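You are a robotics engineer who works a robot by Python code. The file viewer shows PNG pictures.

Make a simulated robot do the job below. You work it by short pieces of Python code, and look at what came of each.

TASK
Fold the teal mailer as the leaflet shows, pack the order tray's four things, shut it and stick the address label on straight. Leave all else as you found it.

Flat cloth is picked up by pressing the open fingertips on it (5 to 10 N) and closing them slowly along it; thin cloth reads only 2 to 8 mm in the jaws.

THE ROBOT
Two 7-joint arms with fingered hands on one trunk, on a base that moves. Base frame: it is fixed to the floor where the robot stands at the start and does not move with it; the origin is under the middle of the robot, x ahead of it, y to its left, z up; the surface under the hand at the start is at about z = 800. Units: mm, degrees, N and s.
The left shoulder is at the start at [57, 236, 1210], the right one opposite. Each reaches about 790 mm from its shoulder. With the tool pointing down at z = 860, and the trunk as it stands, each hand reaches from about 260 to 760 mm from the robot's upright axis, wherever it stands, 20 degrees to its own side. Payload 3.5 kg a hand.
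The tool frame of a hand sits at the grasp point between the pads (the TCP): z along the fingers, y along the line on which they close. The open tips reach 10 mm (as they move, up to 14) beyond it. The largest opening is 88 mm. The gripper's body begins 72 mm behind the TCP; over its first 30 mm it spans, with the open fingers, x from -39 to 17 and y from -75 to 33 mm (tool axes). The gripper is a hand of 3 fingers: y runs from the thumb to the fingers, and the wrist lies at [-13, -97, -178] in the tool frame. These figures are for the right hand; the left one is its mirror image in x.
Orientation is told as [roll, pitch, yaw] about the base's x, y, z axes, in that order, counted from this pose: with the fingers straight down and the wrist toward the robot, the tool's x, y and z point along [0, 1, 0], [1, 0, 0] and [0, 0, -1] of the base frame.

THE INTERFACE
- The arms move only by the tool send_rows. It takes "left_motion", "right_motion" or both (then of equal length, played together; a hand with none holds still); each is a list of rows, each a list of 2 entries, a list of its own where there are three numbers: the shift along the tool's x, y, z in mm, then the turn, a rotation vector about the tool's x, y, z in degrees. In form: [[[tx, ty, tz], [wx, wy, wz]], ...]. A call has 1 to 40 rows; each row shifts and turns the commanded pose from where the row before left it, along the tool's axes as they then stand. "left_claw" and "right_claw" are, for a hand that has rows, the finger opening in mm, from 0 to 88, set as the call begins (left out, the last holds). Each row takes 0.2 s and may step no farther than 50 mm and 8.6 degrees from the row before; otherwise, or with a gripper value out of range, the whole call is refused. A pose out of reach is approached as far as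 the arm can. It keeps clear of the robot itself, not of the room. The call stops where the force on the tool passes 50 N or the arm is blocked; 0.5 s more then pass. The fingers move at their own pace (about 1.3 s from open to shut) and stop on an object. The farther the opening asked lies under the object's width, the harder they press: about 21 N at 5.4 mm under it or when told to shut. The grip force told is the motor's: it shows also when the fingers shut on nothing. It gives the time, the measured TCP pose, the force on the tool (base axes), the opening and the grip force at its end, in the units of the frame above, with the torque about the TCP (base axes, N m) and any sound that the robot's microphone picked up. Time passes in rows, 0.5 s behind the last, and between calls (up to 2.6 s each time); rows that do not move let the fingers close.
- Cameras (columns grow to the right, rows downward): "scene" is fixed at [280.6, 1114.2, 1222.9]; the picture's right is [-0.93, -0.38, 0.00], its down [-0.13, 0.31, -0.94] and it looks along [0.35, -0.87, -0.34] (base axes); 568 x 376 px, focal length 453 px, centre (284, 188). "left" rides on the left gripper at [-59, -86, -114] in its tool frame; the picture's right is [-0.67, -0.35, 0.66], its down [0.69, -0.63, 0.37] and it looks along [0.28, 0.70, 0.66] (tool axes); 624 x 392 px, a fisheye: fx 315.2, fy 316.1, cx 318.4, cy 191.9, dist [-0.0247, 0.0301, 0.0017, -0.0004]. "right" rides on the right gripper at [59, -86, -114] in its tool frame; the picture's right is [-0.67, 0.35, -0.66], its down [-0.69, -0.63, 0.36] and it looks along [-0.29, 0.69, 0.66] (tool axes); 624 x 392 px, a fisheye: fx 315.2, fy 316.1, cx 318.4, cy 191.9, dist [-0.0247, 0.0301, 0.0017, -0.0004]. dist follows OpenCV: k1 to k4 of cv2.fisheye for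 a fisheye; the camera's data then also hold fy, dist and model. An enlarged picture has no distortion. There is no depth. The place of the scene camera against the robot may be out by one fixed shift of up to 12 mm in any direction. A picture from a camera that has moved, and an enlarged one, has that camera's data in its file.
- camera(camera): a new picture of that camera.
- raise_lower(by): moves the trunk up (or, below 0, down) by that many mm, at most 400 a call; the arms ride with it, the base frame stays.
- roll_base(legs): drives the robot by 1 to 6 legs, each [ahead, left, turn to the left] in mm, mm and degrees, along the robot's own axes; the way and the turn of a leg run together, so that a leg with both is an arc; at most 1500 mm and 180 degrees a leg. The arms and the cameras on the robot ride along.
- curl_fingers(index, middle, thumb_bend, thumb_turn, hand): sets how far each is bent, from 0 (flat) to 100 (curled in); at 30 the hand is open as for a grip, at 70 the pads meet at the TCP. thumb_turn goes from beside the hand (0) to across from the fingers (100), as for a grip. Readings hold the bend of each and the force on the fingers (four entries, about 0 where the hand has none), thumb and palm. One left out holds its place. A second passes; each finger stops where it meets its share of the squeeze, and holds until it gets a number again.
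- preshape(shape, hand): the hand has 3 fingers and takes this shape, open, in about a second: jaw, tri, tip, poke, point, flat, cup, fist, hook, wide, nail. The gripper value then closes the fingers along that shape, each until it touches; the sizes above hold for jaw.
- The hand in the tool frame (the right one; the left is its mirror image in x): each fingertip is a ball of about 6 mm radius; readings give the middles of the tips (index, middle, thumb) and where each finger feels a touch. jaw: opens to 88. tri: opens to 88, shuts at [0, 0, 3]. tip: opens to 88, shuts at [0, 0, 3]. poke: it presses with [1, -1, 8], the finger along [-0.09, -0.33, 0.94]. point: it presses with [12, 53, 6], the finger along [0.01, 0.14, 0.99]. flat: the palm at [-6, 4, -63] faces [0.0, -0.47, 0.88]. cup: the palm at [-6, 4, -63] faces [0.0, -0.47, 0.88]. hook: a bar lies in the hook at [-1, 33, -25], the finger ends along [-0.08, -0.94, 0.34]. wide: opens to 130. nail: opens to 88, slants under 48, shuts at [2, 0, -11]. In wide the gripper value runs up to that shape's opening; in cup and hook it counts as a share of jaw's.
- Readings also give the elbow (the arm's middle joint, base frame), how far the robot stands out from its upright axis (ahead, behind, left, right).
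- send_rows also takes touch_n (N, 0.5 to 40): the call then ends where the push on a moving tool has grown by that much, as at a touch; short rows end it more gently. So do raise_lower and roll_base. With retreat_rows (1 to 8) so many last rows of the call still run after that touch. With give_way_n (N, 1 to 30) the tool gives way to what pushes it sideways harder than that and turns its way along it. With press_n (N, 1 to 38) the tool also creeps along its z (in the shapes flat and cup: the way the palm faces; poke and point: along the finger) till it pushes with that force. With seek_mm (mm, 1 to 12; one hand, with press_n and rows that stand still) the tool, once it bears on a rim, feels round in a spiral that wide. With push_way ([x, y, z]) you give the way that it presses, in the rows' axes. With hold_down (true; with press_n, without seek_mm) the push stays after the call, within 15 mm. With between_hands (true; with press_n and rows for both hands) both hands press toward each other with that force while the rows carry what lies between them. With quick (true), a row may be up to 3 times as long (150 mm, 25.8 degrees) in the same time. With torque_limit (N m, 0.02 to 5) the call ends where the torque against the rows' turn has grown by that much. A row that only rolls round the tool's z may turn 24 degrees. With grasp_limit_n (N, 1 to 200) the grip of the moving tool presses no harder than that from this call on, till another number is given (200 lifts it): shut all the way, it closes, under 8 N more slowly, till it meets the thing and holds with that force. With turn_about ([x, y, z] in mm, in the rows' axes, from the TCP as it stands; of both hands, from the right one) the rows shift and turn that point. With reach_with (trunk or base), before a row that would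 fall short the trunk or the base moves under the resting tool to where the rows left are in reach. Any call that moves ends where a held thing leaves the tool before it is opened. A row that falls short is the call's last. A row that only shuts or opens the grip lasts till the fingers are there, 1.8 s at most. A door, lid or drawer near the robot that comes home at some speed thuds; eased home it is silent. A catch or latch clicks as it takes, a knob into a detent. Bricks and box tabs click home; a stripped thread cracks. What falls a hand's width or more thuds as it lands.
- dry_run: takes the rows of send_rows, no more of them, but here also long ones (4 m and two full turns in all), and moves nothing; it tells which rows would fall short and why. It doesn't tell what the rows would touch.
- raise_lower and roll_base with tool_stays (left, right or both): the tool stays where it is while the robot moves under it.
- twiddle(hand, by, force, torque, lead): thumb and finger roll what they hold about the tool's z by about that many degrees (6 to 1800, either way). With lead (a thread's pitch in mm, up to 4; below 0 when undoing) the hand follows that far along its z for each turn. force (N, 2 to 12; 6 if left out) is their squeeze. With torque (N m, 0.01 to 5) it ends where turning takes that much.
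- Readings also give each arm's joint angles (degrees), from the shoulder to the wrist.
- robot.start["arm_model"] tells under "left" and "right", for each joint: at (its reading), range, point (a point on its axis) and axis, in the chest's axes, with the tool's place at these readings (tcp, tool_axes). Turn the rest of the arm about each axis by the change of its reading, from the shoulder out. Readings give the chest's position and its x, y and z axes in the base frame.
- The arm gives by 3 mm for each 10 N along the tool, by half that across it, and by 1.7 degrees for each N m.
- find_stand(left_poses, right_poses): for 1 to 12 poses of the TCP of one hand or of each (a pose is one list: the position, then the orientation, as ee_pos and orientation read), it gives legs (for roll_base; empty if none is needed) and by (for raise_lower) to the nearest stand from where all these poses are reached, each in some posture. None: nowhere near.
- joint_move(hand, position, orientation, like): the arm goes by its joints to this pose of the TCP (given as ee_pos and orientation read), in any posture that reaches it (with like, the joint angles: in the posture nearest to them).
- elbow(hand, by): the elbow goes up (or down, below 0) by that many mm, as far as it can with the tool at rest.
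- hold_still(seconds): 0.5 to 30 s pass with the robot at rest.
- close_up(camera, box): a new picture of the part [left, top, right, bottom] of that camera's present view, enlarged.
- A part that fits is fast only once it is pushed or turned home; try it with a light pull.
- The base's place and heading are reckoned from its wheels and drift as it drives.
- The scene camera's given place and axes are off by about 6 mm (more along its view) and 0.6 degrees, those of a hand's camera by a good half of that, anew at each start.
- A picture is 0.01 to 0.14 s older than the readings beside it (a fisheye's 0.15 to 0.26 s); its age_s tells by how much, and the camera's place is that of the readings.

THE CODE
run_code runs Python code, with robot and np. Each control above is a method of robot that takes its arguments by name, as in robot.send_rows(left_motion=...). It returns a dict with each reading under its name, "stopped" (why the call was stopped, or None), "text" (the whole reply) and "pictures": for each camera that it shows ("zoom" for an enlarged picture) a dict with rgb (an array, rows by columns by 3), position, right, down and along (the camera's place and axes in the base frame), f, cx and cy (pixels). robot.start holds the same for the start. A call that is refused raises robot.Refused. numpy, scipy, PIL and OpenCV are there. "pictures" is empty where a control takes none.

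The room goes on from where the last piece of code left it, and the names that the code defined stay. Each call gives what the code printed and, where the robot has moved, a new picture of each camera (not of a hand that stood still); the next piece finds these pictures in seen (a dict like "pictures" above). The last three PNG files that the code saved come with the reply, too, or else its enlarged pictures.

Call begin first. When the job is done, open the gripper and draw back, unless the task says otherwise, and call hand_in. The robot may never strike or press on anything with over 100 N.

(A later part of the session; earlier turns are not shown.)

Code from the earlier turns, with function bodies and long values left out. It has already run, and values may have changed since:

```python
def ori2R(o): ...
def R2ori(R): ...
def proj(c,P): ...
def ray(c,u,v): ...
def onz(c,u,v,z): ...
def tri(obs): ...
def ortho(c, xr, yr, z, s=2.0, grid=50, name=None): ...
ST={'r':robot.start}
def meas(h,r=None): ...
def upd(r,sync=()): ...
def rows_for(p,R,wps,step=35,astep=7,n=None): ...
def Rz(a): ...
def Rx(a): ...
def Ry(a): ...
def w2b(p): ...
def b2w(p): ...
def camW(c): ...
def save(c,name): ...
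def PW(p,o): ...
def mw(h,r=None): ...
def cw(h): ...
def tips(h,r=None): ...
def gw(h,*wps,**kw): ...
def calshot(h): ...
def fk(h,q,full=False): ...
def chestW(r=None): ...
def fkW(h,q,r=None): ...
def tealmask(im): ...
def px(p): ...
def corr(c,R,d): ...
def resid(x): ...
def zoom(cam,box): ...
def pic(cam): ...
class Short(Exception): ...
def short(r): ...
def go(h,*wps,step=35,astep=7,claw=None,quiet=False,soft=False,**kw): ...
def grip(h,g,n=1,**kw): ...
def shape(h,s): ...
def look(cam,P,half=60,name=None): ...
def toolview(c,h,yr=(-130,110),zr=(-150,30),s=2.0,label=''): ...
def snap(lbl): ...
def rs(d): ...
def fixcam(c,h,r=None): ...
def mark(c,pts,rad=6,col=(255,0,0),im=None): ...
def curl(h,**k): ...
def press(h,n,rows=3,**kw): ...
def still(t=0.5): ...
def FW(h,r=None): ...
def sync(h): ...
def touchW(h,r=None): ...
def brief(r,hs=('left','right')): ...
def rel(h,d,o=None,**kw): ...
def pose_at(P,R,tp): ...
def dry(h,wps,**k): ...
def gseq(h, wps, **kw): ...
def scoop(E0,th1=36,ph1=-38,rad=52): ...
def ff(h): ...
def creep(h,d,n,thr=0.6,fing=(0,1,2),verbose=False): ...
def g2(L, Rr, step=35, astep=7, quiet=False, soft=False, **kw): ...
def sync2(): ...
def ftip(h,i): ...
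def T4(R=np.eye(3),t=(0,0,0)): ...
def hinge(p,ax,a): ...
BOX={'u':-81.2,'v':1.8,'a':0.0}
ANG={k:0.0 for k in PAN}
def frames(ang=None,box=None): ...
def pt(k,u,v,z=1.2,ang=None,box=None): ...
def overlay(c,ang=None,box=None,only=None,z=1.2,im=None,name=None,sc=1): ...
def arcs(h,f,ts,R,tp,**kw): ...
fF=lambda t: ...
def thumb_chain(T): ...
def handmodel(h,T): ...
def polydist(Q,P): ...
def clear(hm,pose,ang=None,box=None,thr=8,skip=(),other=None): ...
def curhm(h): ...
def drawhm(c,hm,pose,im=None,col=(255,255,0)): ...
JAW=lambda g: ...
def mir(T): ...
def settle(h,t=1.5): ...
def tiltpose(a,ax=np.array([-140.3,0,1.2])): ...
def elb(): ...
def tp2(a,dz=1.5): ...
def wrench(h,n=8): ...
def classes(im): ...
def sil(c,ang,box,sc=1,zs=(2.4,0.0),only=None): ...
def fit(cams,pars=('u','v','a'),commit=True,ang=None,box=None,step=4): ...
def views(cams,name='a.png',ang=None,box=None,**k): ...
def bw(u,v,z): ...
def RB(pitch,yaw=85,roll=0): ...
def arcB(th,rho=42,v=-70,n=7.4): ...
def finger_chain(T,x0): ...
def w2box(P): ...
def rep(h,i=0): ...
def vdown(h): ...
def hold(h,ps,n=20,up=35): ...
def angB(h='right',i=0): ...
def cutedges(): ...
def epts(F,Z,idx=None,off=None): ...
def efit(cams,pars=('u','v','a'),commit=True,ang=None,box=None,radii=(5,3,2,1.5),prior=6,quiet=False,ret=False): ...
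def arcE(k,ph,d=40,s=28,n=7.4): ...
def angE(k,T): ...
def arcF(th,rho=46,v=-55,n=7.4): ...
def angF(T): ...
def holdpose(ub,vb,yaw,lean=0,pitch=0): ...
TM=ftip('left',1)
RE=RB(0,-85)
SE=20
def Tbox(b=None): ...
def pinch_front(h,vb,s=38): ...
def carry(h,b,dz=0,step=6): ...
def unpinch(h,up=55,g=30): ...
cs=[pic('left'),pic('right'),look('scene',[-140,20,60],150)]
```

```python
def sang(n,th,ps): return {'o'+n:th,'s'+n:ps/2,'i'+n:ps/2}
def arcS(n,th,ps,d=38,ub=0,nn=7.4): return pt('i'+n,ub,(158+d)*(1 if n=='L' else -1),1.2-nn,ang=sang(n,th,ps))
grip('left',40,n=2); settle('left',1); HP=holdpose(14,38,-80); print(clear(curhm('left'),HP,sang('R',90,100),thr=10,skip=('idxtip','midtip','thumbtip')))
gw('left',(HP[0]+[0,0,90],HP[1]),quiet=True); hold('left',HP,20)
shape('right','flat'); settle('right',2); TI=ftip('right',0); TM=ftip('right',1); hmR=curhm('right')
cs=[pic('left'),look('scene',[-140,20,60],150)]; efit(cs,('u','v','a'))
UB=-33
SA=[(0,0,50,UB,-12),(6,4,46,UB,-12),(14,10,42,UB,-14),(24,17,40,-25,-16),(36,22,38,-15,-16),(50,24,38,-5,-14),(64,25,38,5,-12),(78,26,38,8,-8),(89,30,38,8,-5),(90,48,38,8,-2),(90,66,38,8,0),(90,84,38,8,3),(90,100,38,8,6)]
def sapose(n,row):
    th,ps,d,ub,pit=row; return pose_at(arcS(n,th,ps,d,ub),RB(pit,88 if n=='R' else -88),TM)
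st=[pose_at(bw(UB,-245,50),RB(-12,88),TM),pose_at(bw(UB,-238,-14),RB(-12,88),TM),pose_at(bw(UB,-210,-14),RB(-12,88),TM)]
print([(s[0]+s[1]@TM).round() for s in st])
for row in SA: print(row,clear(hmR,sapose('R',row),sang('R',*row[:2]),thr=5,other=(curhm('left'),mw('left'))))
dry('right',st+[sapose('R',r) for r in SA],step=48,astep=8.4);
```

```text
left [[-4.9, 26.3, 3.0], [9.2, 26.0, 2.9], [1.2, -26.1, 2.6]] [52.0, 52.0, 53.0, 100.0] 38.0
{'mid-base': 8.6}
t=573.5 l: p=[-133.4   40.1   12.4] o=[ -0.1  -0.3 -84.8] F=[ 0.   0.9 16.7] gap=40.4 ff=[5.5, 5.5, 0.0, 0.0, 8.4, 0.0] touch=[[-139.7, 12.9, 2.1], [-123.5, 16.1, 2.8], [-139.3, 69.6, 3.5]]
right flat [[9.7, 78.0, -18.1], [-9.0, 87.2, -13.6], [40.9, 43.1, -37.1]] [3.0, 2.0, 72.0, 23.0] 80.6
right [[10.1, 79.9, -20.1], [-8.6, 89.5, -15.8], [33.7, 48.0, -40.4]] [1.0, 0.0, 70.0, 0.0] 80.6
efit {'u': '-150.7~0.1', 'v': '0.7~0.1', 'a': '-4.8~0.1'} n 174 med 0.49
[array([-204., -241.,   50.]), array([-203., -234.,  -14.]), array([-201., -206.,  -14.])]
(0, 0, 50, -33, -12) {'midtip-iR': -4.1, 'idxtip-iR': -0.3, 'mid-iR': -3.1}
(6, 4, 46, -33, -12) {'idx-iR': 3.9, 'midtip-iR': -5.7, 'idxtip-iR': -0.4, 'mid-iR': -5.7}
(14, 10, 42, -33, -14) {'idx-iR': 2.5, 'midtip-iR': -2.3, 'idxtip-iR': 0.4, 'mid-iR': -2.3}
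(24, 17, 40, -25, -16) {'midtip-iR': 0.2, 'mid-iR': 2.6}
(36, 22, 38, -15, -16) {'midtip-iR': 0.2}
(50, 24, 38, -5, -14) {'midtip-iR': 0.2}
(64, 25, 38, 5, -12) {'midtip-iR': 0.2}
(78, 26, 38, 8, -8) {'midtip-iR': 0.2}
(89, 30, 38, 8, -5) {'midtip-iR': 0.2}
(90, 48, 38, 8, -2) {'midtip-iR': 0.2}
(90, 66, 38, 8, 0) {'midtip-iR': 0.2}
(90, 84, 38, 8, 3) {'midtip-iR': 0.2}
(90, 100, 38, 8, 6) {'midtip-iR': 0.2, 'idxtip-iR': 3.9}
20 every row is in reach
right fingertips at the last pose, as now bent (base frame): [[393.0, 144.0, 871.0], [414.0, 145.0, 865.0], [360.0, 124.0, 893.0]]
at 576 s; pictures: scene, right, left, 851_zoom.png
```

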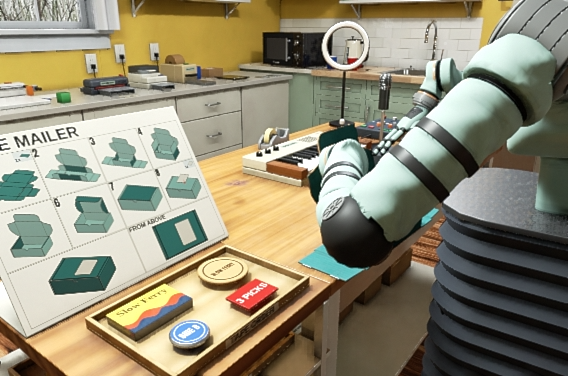

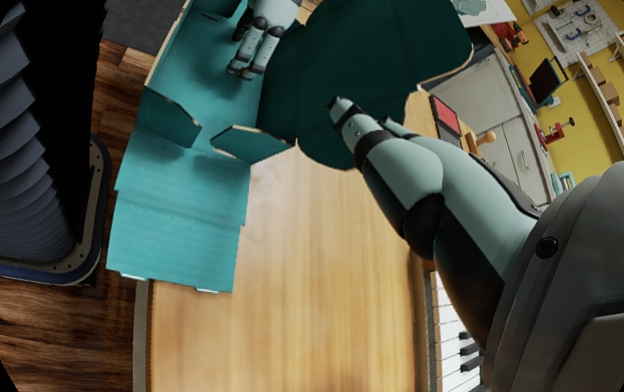

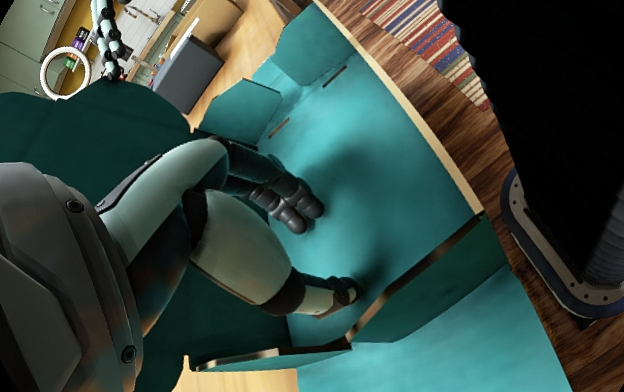

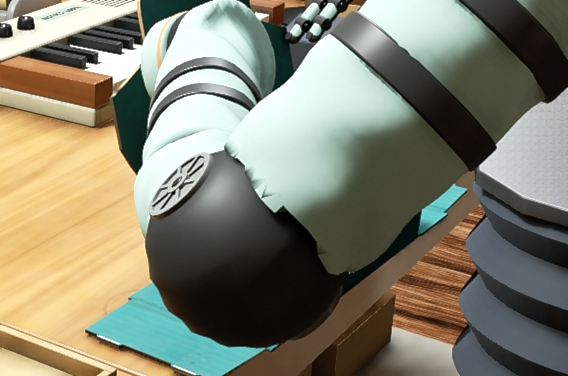

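```python
sync('right'); rel('right',[-25,-40,0],quiet=True); gw('right',st[0],quiet=True); sync('right')
gw('right',st[1],step=12); elb(); sync('right'); gw('right',st[2],step=7); rep('right',1)
for row in SA[1:6]:
    gw('right',sapose('R',row),step=5,quiet=True,soft=True); print(row,end=''); rep('right',1)
cs=[pic('left'),pic('right')]; efit(cs,('u','v','a','oR','sR','iR'),ang=sang('R',50,24),prior=15,radii=(8,4,2,1.5)); views(cs)
```

```text
t=582.1 r: p=[-221.2 -316.1  -46.5] o=[  0.2 -11.8  83.4] F=[0.8 0.7 0.1] gap=80.6 ff=[0.0, 0.1, 0.0, 0.0, 0.0, 0.0]
{'left': ([-276.0, 382.0, 192.0], [32.0, 37.4, -52.8, 111.7, 78.6, -71.0, -5.6]), 'right': ([-506.0, -406.0, 159.0], [-15.7, 31.1, 9.0, 102.2, 114.7, -103.7, -59.7])}
t=583.9 r: p=[-219.9 -287.6  -48.6] o=[ -0.2 -12.   83. ] F=[-0.6  0.7  0.3] gap=80.6 ff=[0.0, 0.0, 0.0, 0.0, 0.0, 0.1]
  tip [-201.1 -205.   -14.5] box [ -33.  -209.2  -14.5] ff [0. 0. 0.] F [-0.6  0.7  0.3] touch [] other [9.8 3.5 5.9]
(6, 4, 46, -33, -12)  tip [-199.3 -199.     9.2] box [ -31.8 -203.     9.2] ff [0.1 0.7 0. ] F [-0.2 -0.3 -1.2] touch [None, [-200.5, -209.2, 24.9], None] other [6.8 7.7 3.5]
(14, 10, 42, -33, -14)  tip [-199.5 -191.6   26.8] box [ -32.6 -195.7   26.8] ff [0.  0.6 0. ] F [-0.7  0.  -0.6] touch [None, [-201.1, -203.3, 41.0], None] other [5.3 5.9 7.4]
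(24, 17, 40, -25, -16)  tip [-190.2 -181.7   53.8] box [ -24.1 -185.1   53.8] ff [0.  0.9 0. ] F [ 0.1 -0.3  0. ] touch [None, [-191.9, -188.4, 66.3], None] other [ 3.4  7.7 10.2]
(36, 22, 38, -15, -16)  tip [-177.1 -166.1   69.7] box [ -12.4 -168.4   69.7] ff [0. 1. 0.] F [ 0.6 -1.3 -0.6] touch [None, [-176.2, -161.9, 72.9], None] other [0.  9.8 9.4]
(50, 24, 38, -5, -14)  tip [-168.5 -149.1   86.8] box [  -5.2 -150.8   86.8] ff [0.  0.9 0. ] F [ 0.3 -0.4 -0.5] touch [None, [-171.3, -142.2, 88.3], None] other [0.1 9.2 9.8]
efit {'u': '-149.8~0.1', 'v': '1.2~0.1', 'a': '-4.5~0.1', 'oR': '50.6~1.7', 'sR': '6.3~11.6', 'iR': '11.2~10.6'} n 198 med 0.44
at 592 s; pictures: scene, right, a.png
```

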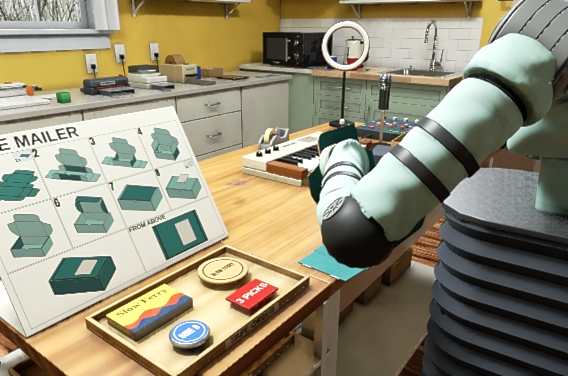

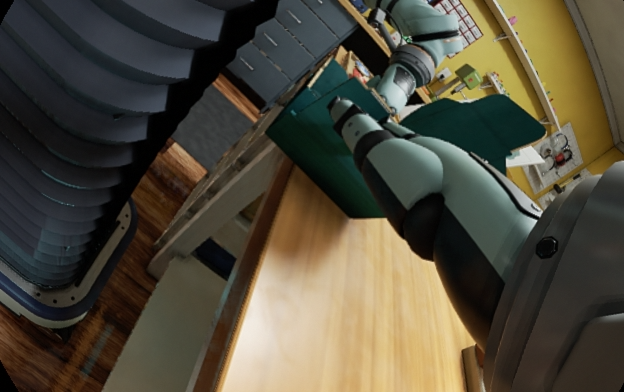

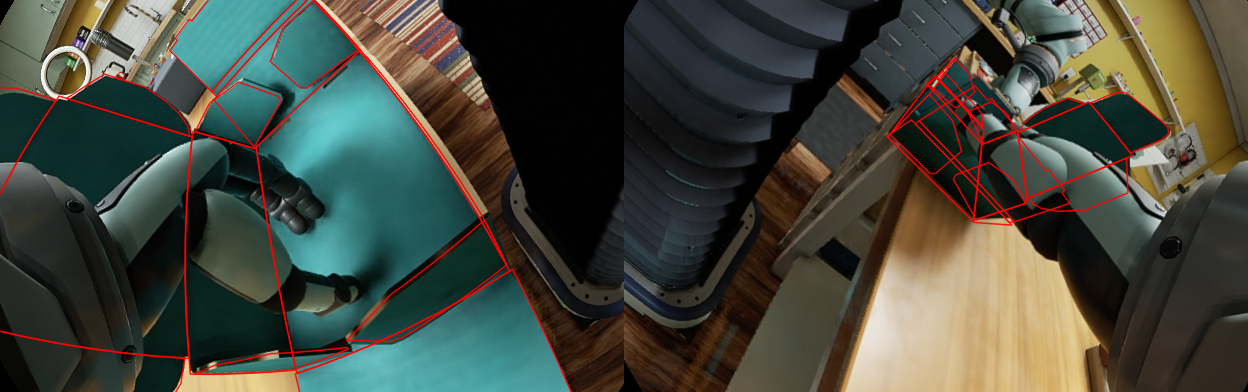

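```python
shots=[]
for row in SA[6:10]:
    gw('right',sapose('R',row),step=5,quiet=True,soft=True); print(row,end=''); rep('right',1)
cs=[pic('left'),pic('right')]; efit(cs,('u','v','a','oR','sR','iR','F','B','lid'),ang=sang('R',89,46),prior=15,radii=(8,4,2,1.5)); views(cs)
look('left',bw(0,-88,55),70,'b.png');
```

```text
(64, 25, 38, 5, -12)  tip [-151.8 -126.4  104. ] box [   7.9 -127.4  104. ] ff [0.  0.8 0.1] F [-0.2 -0.9  0.8] touch [None, [-155.7, -118.1, 104.5], None] other [ 0.1  8.9 10.1]
(78, 26, 38, 8, -8)  tip [-150.4  -99.5  104.9] box [   7.2 -100.5  104.9] ff [0.  0.7 0. ] F [ 0.7 -1.3 -0.9] touch [None, [-153.0, -92.7, 105.0], None] other [8.1 7.2 2.7]
(89, 30, 38, 8, -5)  tip [-148.2  -76.   103.6] box [  7.6 -76.8 103.6] ff [0.  1.8 0.1] F [-0.3 -1.7  0.8] touch [None, [-150.0, -70.1, 103.8], None] other [4.6 5.4 8. ]
(90, 48, 38, 8, -2)  tip [-146.2  -63.2  100.4] box [  8.6 -63.9 100.4] ff [0. 2. 0.] F [-0.6 -1.7  2. ] touch [None, [-148.4, -56.4, 99.8], None] other [6.4 4.7 7.1]
efit {'u': '-149.7~0.1', 'v': '2.1~0.1', 'a': '-4.3~0.0', 'oR': '87.9~0.8', 'sR': '28.0~7.7', 'iR': '21.9~7.6', 'F': '89.6~0.4', 'B': '76.5~0.3', 'lid': '-1.2~0.5'} n 256 med 0.6
at 598 s; pictures: scene, right, a.png, b.png
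```

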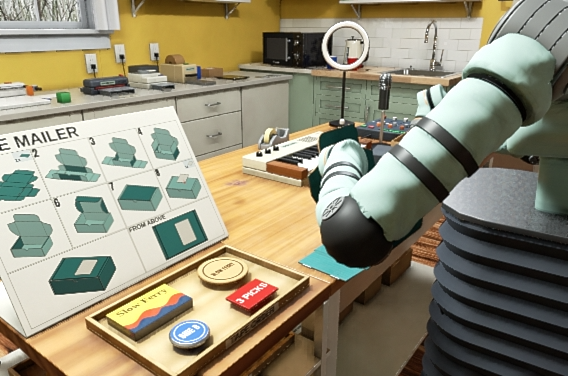

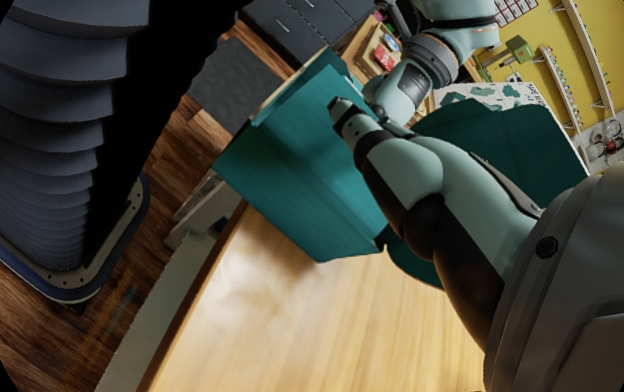

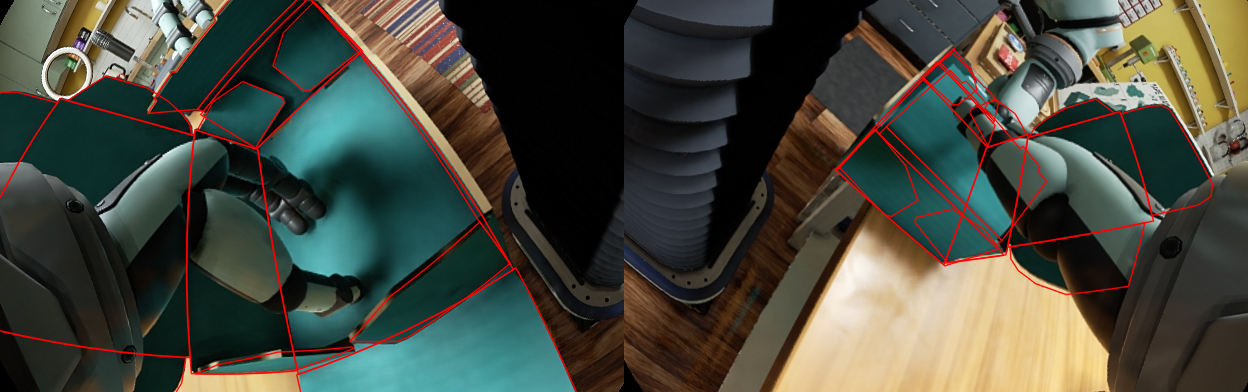

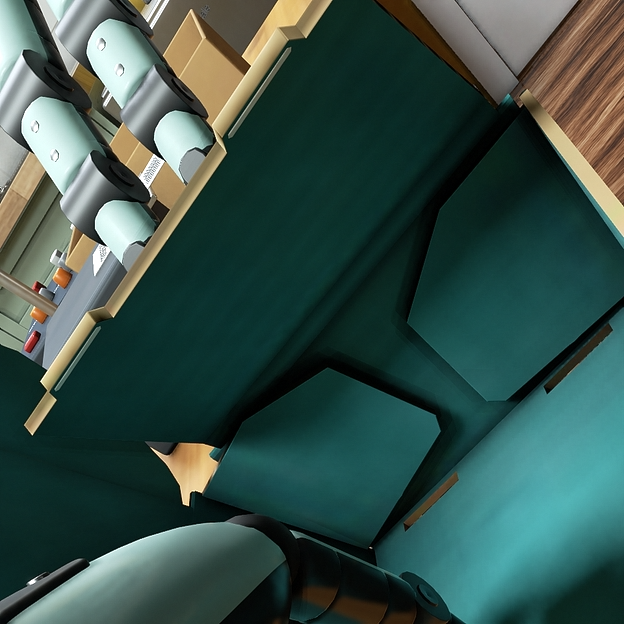

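```python
for row in SA[10:]+[(90,110,38,8,8)]:
    gw('right',sapose('R',row),step=4,quiet=True,soft=True); print(row,end=''); rep('right',1)
cs=[pic('left'),pic('right')]; efit(cs,('u','v','a','oR','sR','iR','F','B'),ang=sang('R',88,104),prior=15,radii=(8,4,2,1.5)); views(cs)
look('left',bw(0,-70,50),70,'b.png');
```

```text
(90, 66, 38, 8, 0)  tip [-146.4  -53.3   90.2] box [  7.5 -55.1  90.2] ff [0. 2. 0.] F [ 0.  -0.1  1.6] touch [None, [-145.2, -50.8, 86.6], None] other [ 5.1  1.8 12. ]
(90, 84, 38, 8, 3)  tip [-145.8  -49.    78.4] box [  7.7 -50.7  78.4] ff [0.  2.2 0. ] F [0.3 1.2 1.5] touch [None, [-145.5, -48.5, 74.7], None] other [13.4  0.5  5. ]
(90, 100, 38, 8, 6)  tip [-144.1  -45.5   67.3] box [  9.2 -47.1  67.3] ff [0.  2.3 0.1] F [ 0.6 -1.2  2. ] touch [None, [-145.3, -46.1, 62.9], None] other [14.2  0.   6. ]
(90, 110, 38, 8, 8)  tip [-143.4  -46.    61.7] box [  9.9 -47.5  61.7] ff [0.  3.2 0. ] F [-0.1 -0.   3. ] touch [None, [-143.6, -46.2, 56.7], None] other [ 9.2  1.  10.2]
efit {'u': '-150.5~0.2', 'v': '1.8~0.1', 'a': '-4.4~0.1', 'oR': '90.6~0.5', 'sR': '78.8~7.6', 'iR': '18.0~8.6', 'F': '89.6~0.7', 'B': '78.5~0.1'} n 211 med 0.63
at 602 s; pictures: scene, right, left, a.png, b.png
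```

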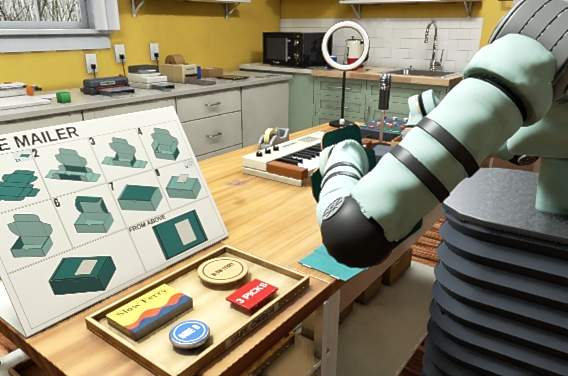

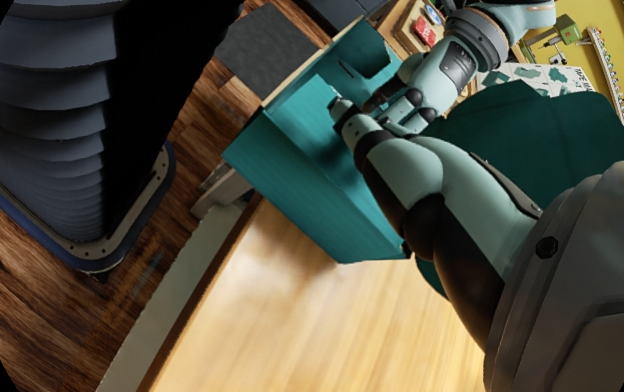

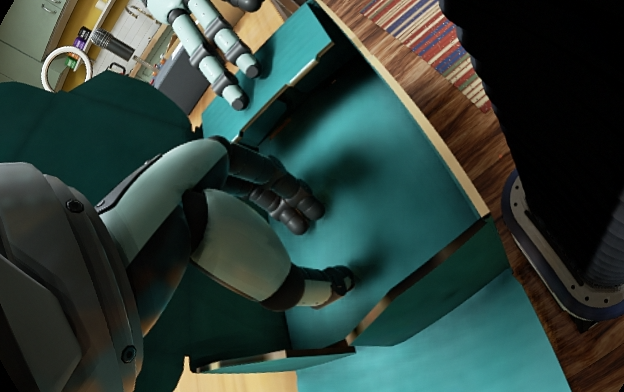

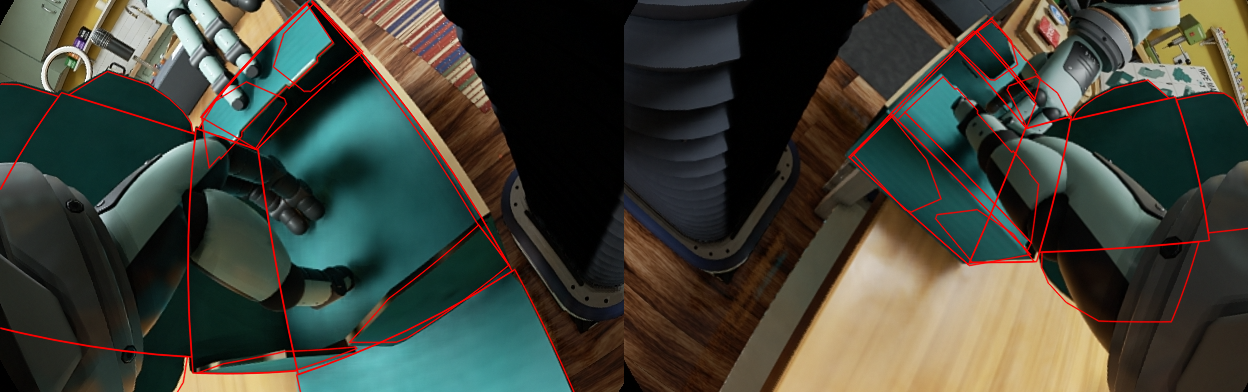

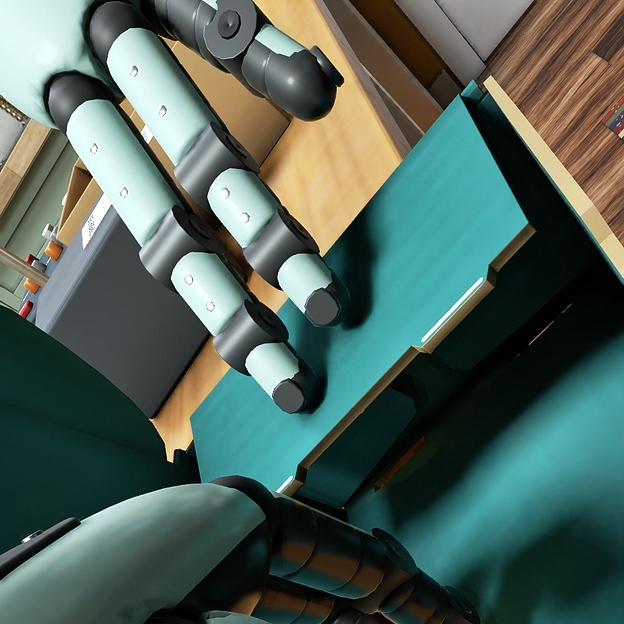

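```python
for row in[(90,95,38,8,6),(90,80,38,8,3),(88,64,38,8,0),(80,55,38,8,-2),(70,48,38,8,-4),(60,42,38,8,-4),(50,38,38,8,-4),(42,32,38,8,-4)]:
    gw('right',sapose('R',row),step=6,quiet=True,soft=True); print(row,ff('right'))
    if ff('right').max()<0.15 and row[0]<75: break
rel('right',[0,-45,10],soft=True,quiet=True); rel('right',[0,-10,50],soft=True,quiet=True)
shape('right','jaw'); settle('right',1.5); gw('right',([-150,-200,130],[0,5,60]),quiet=True); still()
cs=[pic('left'),pic('right')]; fit(cs,('oR','sR'),ang={'oR':58,'sR':45,'iR':0}); efit(cs,('u','v','a','oR','sR','iR','F','B'),prior=10,radii=(8,4,2,1.5)); views(cs)
```

```text
(90, 95, 38, 8, 6) [0.  1.5 0. ]
(90, 80, 38, 8, 3) [0.  0.8 0. ]
(88, 64, 38, 8, 0) [0.  0.5 0.1]
(80, 55, 38, 8, -2) [0.  0.3 0. ]
(70, 48, 38, 8, -4) [0. 0. 0.]
right jaw [[5.2, 52.0, 1.3], [-9.0, 51.6, 3.0], [8.1, -43.3, 2.8]] [29.0, 29.0, 32.0, 88.0] 81.3
right [[5.8, 49.0, 2.2], [-8.9, 49.8, 2.7], [0.2, -50.3, 1.8]] [32.0, 30.0, 30.0, 97.0] 85.3
fit {'oR': 66.2, 'sR': 57.5}
efit {'u': '-151.7~0.1', 'v': '1.9~0.1', 'a': '-4.8~0.1', 'oR': '66.1~0.3', 'sR': '60.2~5.6', 'iR': '-6.4~6.4', 'F': '85.5~0.5', 'B': '78.1~0.1'} n 244 med 0.57
at 613 s; pictures: scene, right, a.png
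```

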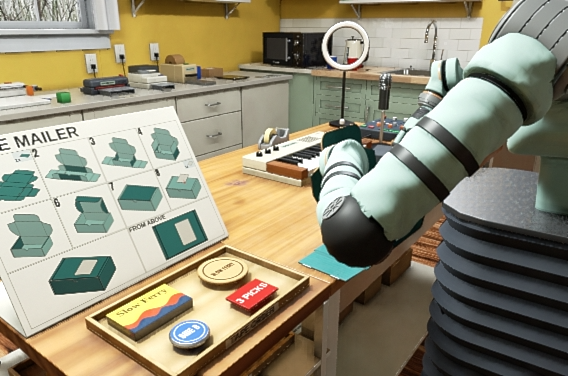

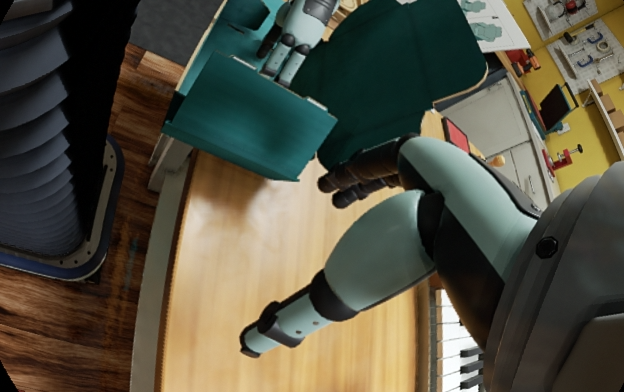

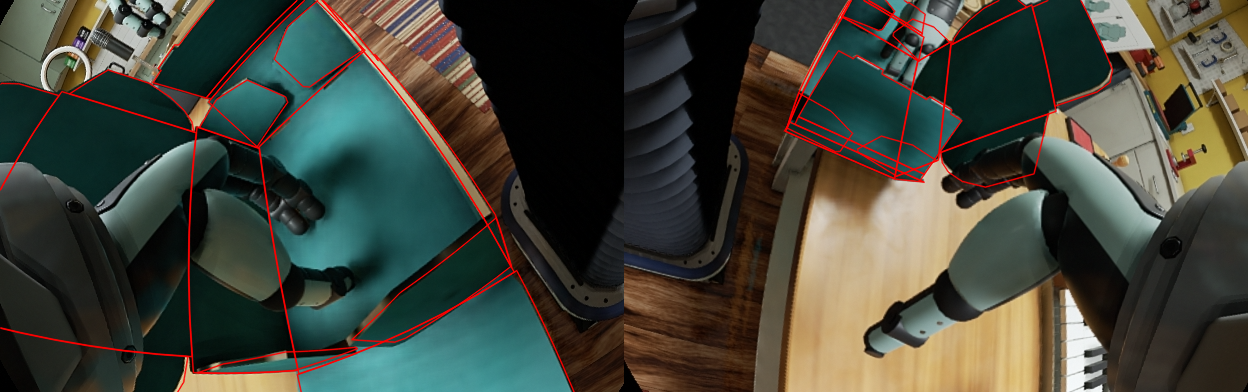

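```python
def arcS3(n,o,s_,i_,d=38,ub=0,nn=7.4): return pt('i'+n,ub,(158+d)*(1 if n=='L' else -1),1.2-nn,ang={'o'+n:o,'s'+n:s_,'i'+n:i_})
def rollpose(n,o,s_,i_,zt,g=None,ub=-2,d=38):
    sg=1 if n=='L' else -1; A=w2box(arcS3(n,o,s_,i_,d,ub))
    if g is None: T=np.array([ub,sg*99.9,zt])
    else: T=A+(g+12)*np.array([0,sg*np.cos(np.radians(zt)),-np.sin(np.radians(zt))])
    D=A-T; L=np.linalg.norm(D); pit=-np.degrees(np.arcsin(D[2]/L)); R=RB(pit,-90*sg)
    return pose_at(bw(*((A+T)/2)),R,[0,0,2.8]),L-12,pit
R1=[(60,50,0,23,45),(68,58,2,23,45),(78,65,8,23,45),(86,71,13,23,45),(90,77,17,23,45)]
R2=[(90,88,24,43),(90,91,36,39),(90,91,50,34),(90,91,64,29),(90,91,77,25),(90,90,90,22)]
for row in R1+R2:
    ps,g,pit=rollpose('R',*row); print(row,round(g,1),round(pit,1),clear(handmodel('right',JAW(g)),ps,dict(zip(('oR','sR','iR'),row[:3])),thr=5,other=(curhm('left'),mw('left'))))
ps0=rollpose('R',*R1[0])[0]
dry('right',[(ps0[0]+[0,-25,20],ps0[1])]+[rollpose('R',*r)[0] for r in R1+R2]);
```

```text
(60, 50, 0, 23, 45) 45.0 -23.0 {'midtip-iR': -2.2, 'idxtip-iR': 0.1, 'mid-iR': -2.2}
(68, 58, 2, 23, 45) 45.0 -23.0 {'midtip-iR': 0.0, 'idxtip-iR': 0.0, 'mid-iR': 2.1}
(78, 65, 8, 23, 45) 45.0 -23.0 {'midtip-iR': 0.0, 'idxtip-iR': 0.0}
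(86, 71, 13, 23, 45) 45.0 -23.0 {'thumbtip-oR': 3.8, 'midtip-iR': 0.0, 'idxtip-iR': 0.0}
(90, 77, 17, 23, 45) 45.0 -23.0 {'thumbtip-feR': 1.8, 'thumbtip-oR': 0.8, 'midtip-iR': 0.0, 'idxtip-iR': 0.0}
(90, 88, 24, 43) 40.9 -11.0 {'thumbtip-feR': 1.5, 'thumbtip-oR': 0.4, 'midtip-iR': 0.0, 'idxtip-iR': 0.0}
(90, 91, 36, 39) 36.9 -4.8 {'thumbtip-feR': 1.2, 'thumbtip-oR': 0.3, 'midtip-iR': 0.1, 'idxtip-iR': 0.1}
(90, 91, 50, 34) 31.6 -1.6 {'thumbtip-feR': 0.8, 'thumbtip-oR': 0.2, 'midtip-iR': 0.1, 'idxtip-iR': 0.1}
(90, 91, 64, 29) 24.7 0.4 {'thumb-feR': 4.7, 'thumbtip-feR': 0.4, 'thumbtip-oR': 0.2, 'midtip-iR': 0.1, 'idxtip-iR': 0.1}
(90, 91, 77, 25) 17.0 1.1 {'thumb-feR': 4.3, 'thumbtip-feR': 0.2, 'thumbtip-oR': 0.2, 'idx-iR': 5.0, 'midtip-iR': 0.2, 'idxtip-iR': 0.2}
(90, 90, 90, 22) 9.3 -0.5 {'thumb-feR': 4.4, 'thumbtip-feR': -0.0, 'midtip-beR': 4.1, 'thumbtip-oR': 0.2, 'idx-iR': 2.9, 'midtip-iR': 0.2, 'idxtip-iR': 0.2}
18 every row is in reach
right fingertips at the last pose, as now bent (base frame): [[396.0, 159.0, 825.0], [410.0, 156.0, 824.0], [371.0, 63.0, 825.0]]
at 613 s; pictures: scene
```

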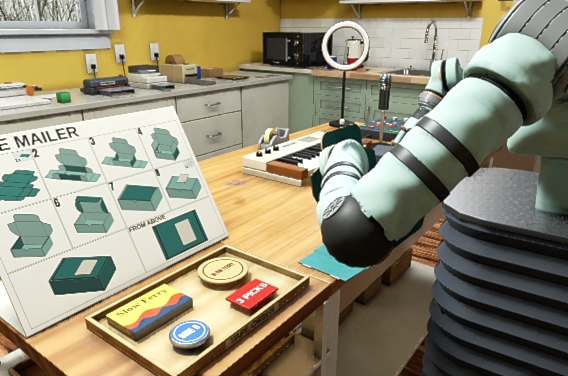

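```python
def rep2(h): 
    T=tips(h); print('  tips(box)',w2box(T[0]),w2box(T[2]),'gap',ST['r'][h+'_finger_gap'],'ff',ff(h),'F',FW(h))
grip('right',45,n=3,grasp_limit_n=15); settle('right',0.5)
gw('right',(ps0[0]+[0,-25,20],ps0[1]),quiet=True); sync('right')
for row in R1:
    gw('right',rollpose('R',*row)[0],step=6,quiet=True,soft=True); print(row,end=''); rep2('right')
for row in R2[:2]:
    ps,g,_=rollpose('R',*row); gw('right',ps,step=5,astep=4,quiet=True,soft=True,claw=round(g,1)); print(row,end=''); rep2('right')
cs=[pic('left'),pic('right')]; efit(cs,('u','v','a','oR','sR','iR','F','B'),ang={'oR':89,'sR':90,'iR':35},prior=10,radii=(8,4,2,1.5)); views(cs)
look('left',bw(0,-70,45),70,'b.png');
```

```text
right [[5.1, 28.0, 3.7], [-8.6, 28.8, 3.7], [0.8, -29.3, 2.3]] [49.0, 49.0, 50.0, 100.0] 44.3
(60, 50, 0, 23, 45)  tips(box) [  -9.2 -113.9   95.5] [  -4.5 -167.3   74.5] gap 44.3 ff [0. 0. 0.] F [-0.1  0.1  0.4]
(68, 58, 2, 23, 45)  tips(box) [ -7.2 -93.1  94.3] [  -2.6 -146.5   73.5] gap 44.3 ff [0.4 0.1 0. ] F [-0.5 -0.7  0.6]
(78, 65, 8, 23, 45)  tips(box) [ -6.9 -72.3  86.7] [  -2.7 -124.8   65.1] gap 44.4 ff [0.  0.8 0. ] F [ 0.4 -1.1 -0.2]
(86, 71, 13, 23, 45)  tips(box) [ -8.3 -56.1  73.8] [  -4.  -109.4   53.2] gap 44.5 ff [0.1 1.4 0. ] F [-0.1 -0.3  1. ]
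(90, 77, 17, 23, 45)  tips(box) [ -6.4 -49.7  64.5] [  -2.  -103.    43.8] gap 44.8 ff [0.3 1.4 0. ] F [-0.8 -1.2  2.5]
(90, 88, 24, 43)  tips(box) [ -6.8 -48.5  52.6] [  -1.8 -102.4   41.8] gap 41.7 ff [0.  2.7 0. ] F [-0.2  0.8  3.7]
(90, 91, 36, 39)  tips(box) [ -8.2 -54.8  42.6] [  -3.7 -101.1   40.6] gap 36.7 ff [1.8 1.1 3.5] F [ 1.  -0.5  1.9]
efit {'u': '-151.2~0.1', 'v': '2.4~0.1', 'a': '-4.5~0.1', 'oR': '90.9~0.3', 'sR': '89.0~3.4', 'iR': '33.6~3.9', 'F': '84.6~0.5', 'B': '80.3~0.1'} n 214 med 0.45
at 626 s; pictures: scene, right, a.png, b.png
```

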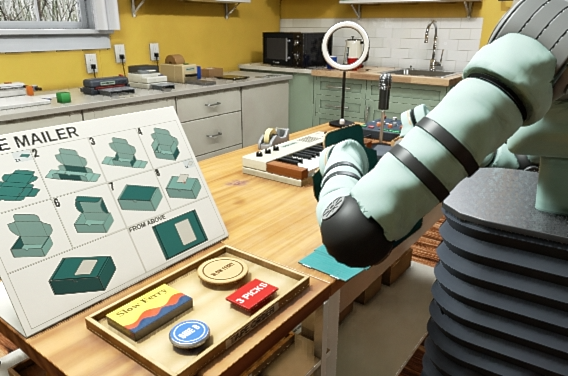

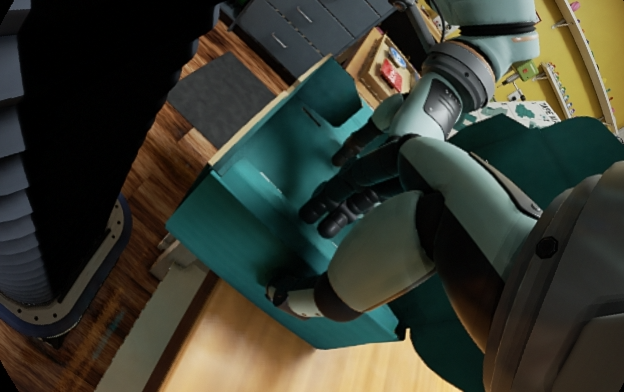

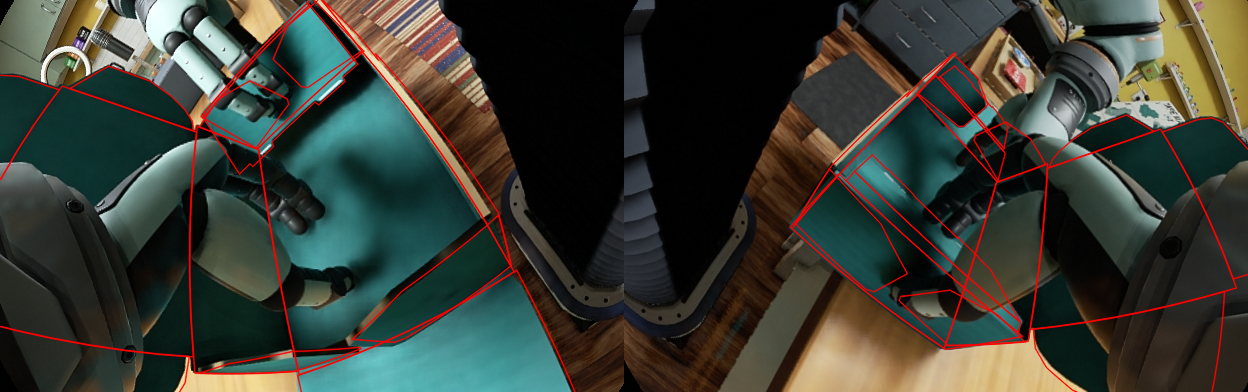

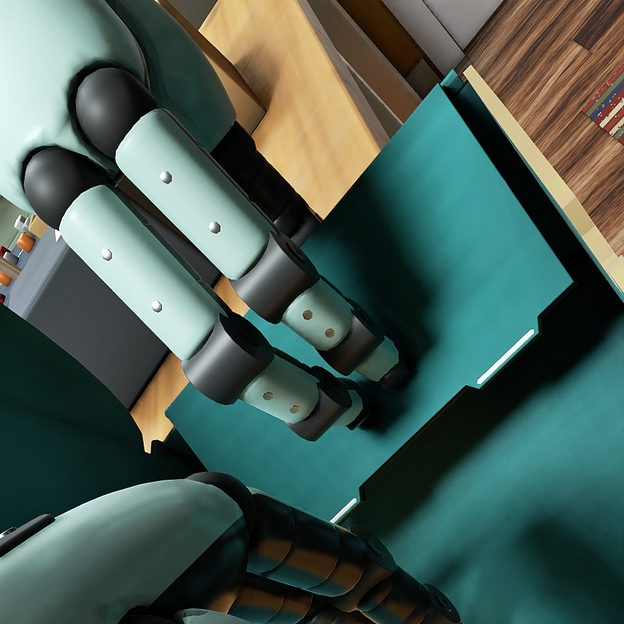

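```python
def sounds(r):
    for k in r:
        if any(w in k for w in('sound','heard','click','micro')): print('   SOUND',k,r[k])
    for l in r['text'].split('\n'):
        if any(w in l for w in('sound','heard','click','thud','crack')): print('   TEXT',l)
for row in R2[2:]:
    ps,g,_=rollpose('R',*row); r=gw('right',ps,step=5,astep=4,quiet=True,soft=True,claw=round(g,1)); print(row,end=''); rep2('right'); sounds(r)
r=still(); rep2('right'); sounds(r)
cs=[pic('left'),pic('right')]; efit(cs,('u','v','a','oR','sR','iR','F','B'),ang={'oR':90,'sR':90,'iR':85},prior=10,radii=(8,4,2,1.5)); views(cs)
look('left',bw(0,-85,25),70,'b.png');
```

```text
(90, 91, 50, 34)  tips(box) [ -8.6 -59.6  36.8] [ -4.9 -99.8  36.1] gap 29.7 ff [3.2 1.3 4.8] F [ 0.6 -1.5  5.7]
(90, 91, 64, 29)  tips(box) [ -8.4 -65.   31.2] [ -3.7 -99.8  32.1] gap 25.0 ff [ 7.6  2.8 11.2] F [-2.1 -1.6 10.8]
(90, 91, 77, 25)  tips(box) [ -8.5 -67.5  29.7] [ -3.6 -99.5  31.9] gap 25.0 ff [11.   7.  12.8] F [-0.6  2.3 14.9]
(90, 90, 90, 22)  tips(box) [ -8.3 -67.9  29.7] [ -4.2 -99.2  31.4] gap 24.8 ff [12.8  9.6 11.2] F [-0.9  8.3 19.5]
  tips(box) [ -8.3 -68.   29.6] [ -4.2 -99.2  31.3] gap 24.9 ff [13.   9.8 11.3] F [-0.7  8.2 18.8]
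efit {'u': '-150.6~0.2', 'v': '2.8~0.1', 'a': '-4.4~0.0', 'oR': '93.6~0.7', 'sR': '84.5~4.9', 'iR': '83.2~4.0', 'F': '82.3~0.4', 'B': '81.1~0.1'} n 204 med 0.47
at 630 s; pictures: scene, right, a.png, b.png
```

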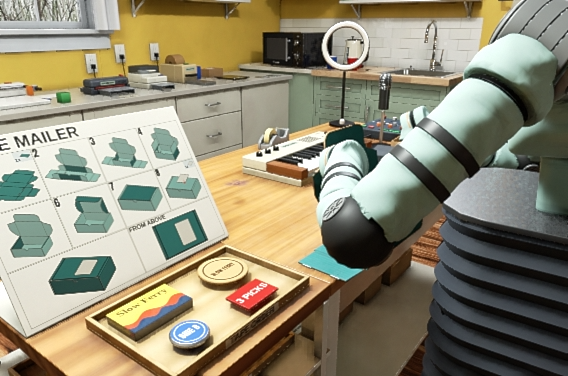

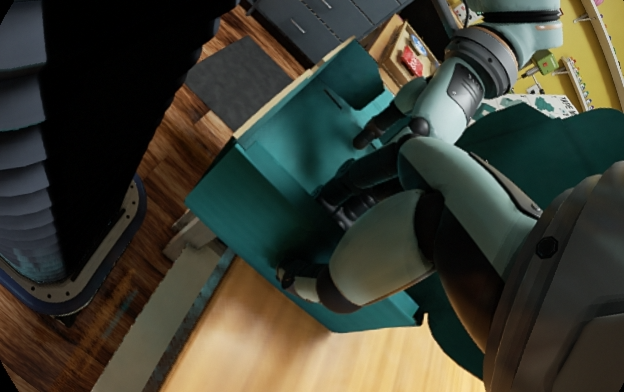

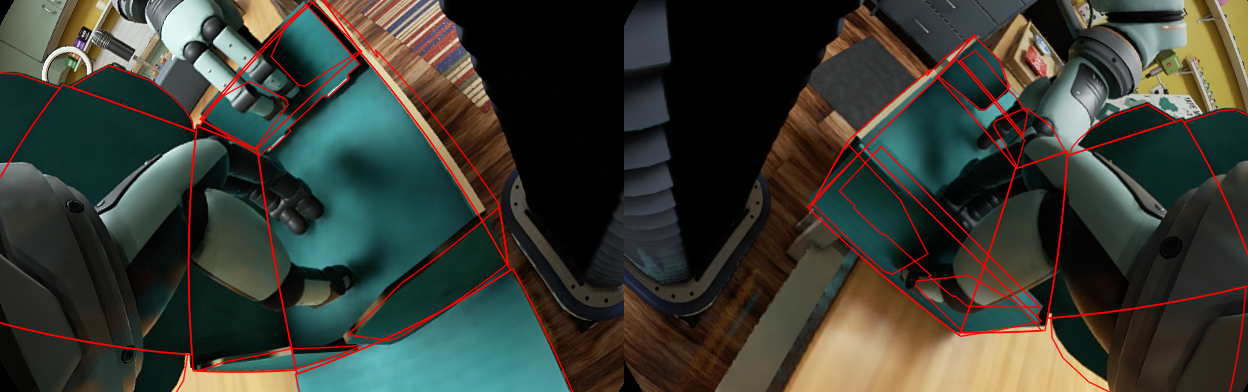

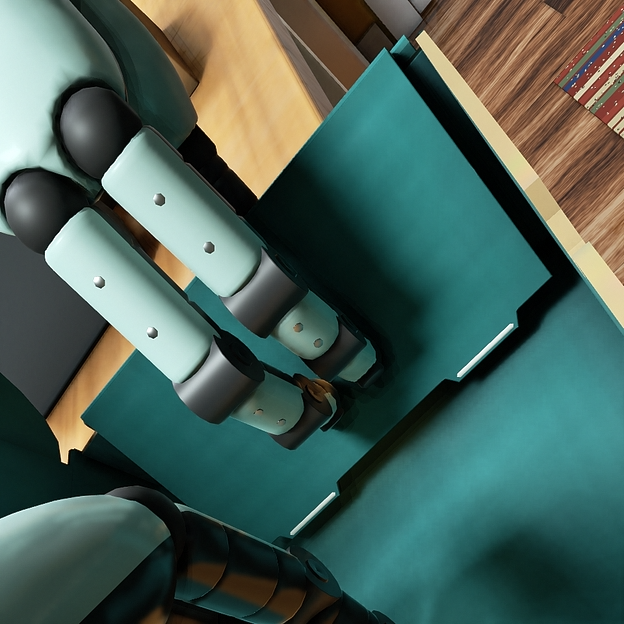

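```python
rel('right',[0,2,6],step=2,quiet=True,soft=True); still(); rep2('right')
look('left',bw(-32,-70,3),22,'a.png'); look('left',bw(-52,-82,45),28,'b.png'); look('right',bw(-50,-85,50),25,'c.png');
```

```text
tips(box) [ -9.7 -68.2  31.7] [ -4.  -98.9  33.2] gap 24.3 ff [ 9.2  5.7 11.3] F [-0.9  3.2  6. ]
at 631 s; pictures: scene, a.png, b.png, c.png
```

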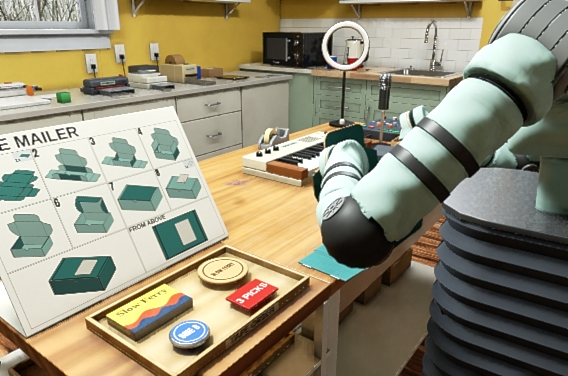

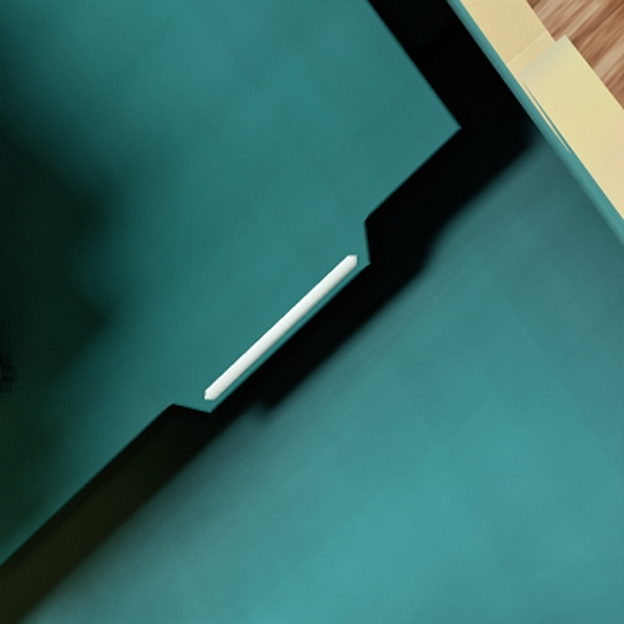

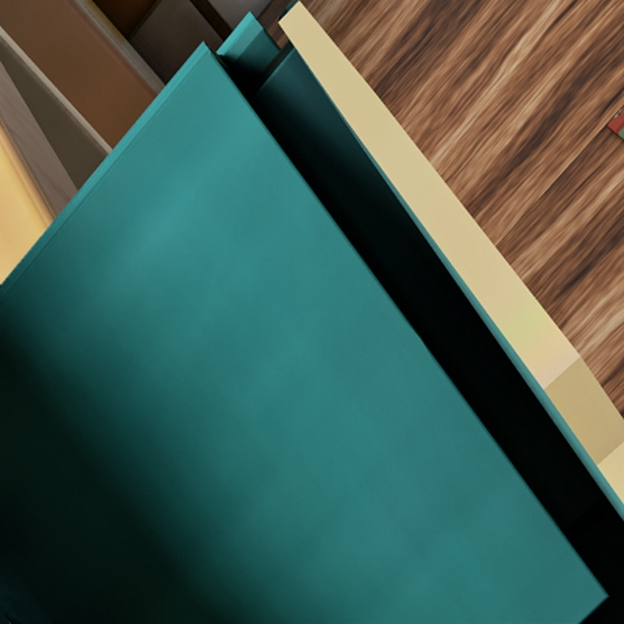

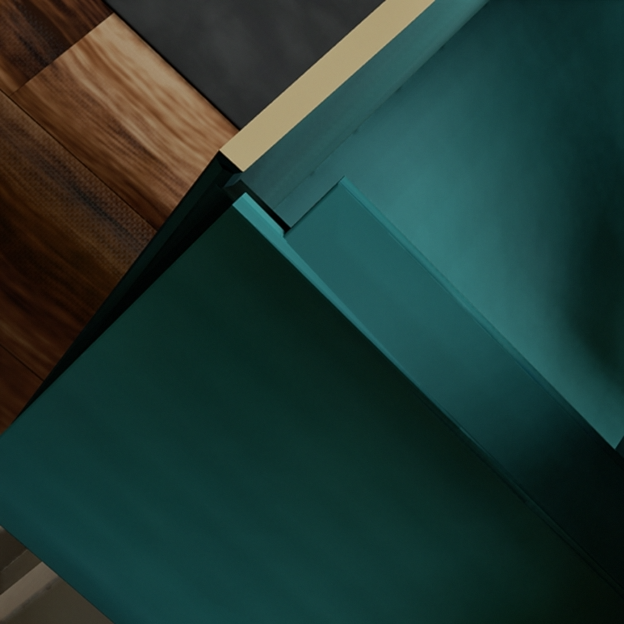

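```python
z=look('left',bw(-32,-70,3),22)
for nm,(u,v) in dict(capL=(206,397),capR=(355,259),corner=(460,128)).items():
    print(nm,[w2box(onz(z,u,v,zz)).round(1).tolist() for zz in(3.7,6,9)])
z2=look('left',bw(-52,-82,45),28)
for nm,(u,v) in dict(stripcorner=(205,42),outercorner=(251,11),front=(299,2)).items():
    print(nm,[w2box(onz(z2,u,v,zz)).round(1).tolist() for zz in(59,61.4)])
look('left',bw(55,-85,48),30,'a.png'); look('right',bw(58,-92,45),28,'b.png'); look('right',bw(-58,-92,20),30,'c.png');
```

```text
capL [[-20.4, -72.2, 3.7], [-21.2, -68.6, 6.0], [-22.3, -64.0, 9.0]]
capR [[-38.8, -71.7, 3.7], [-39.3, -68.2, 6.0], [-39.9, -63.6, 9.0]]
corner [[-52.7, -75.4, 3.7], [-52.9, -71.8, 6.0], [-53.2, -67.1, 9.0]]
stripcorner [[-56.3, -98.3, 59.0], [-56.6, -90.7, 61.4]]
outercorner [[-60.9, -94.2, 59.0], [-61.0, -86.7, 61.4]]
front [[-64.3, -86.5, 59.0], [-64.3, -79.2, 61.4]]
at 631 s; pictures: a.png, b.png, c.png
```

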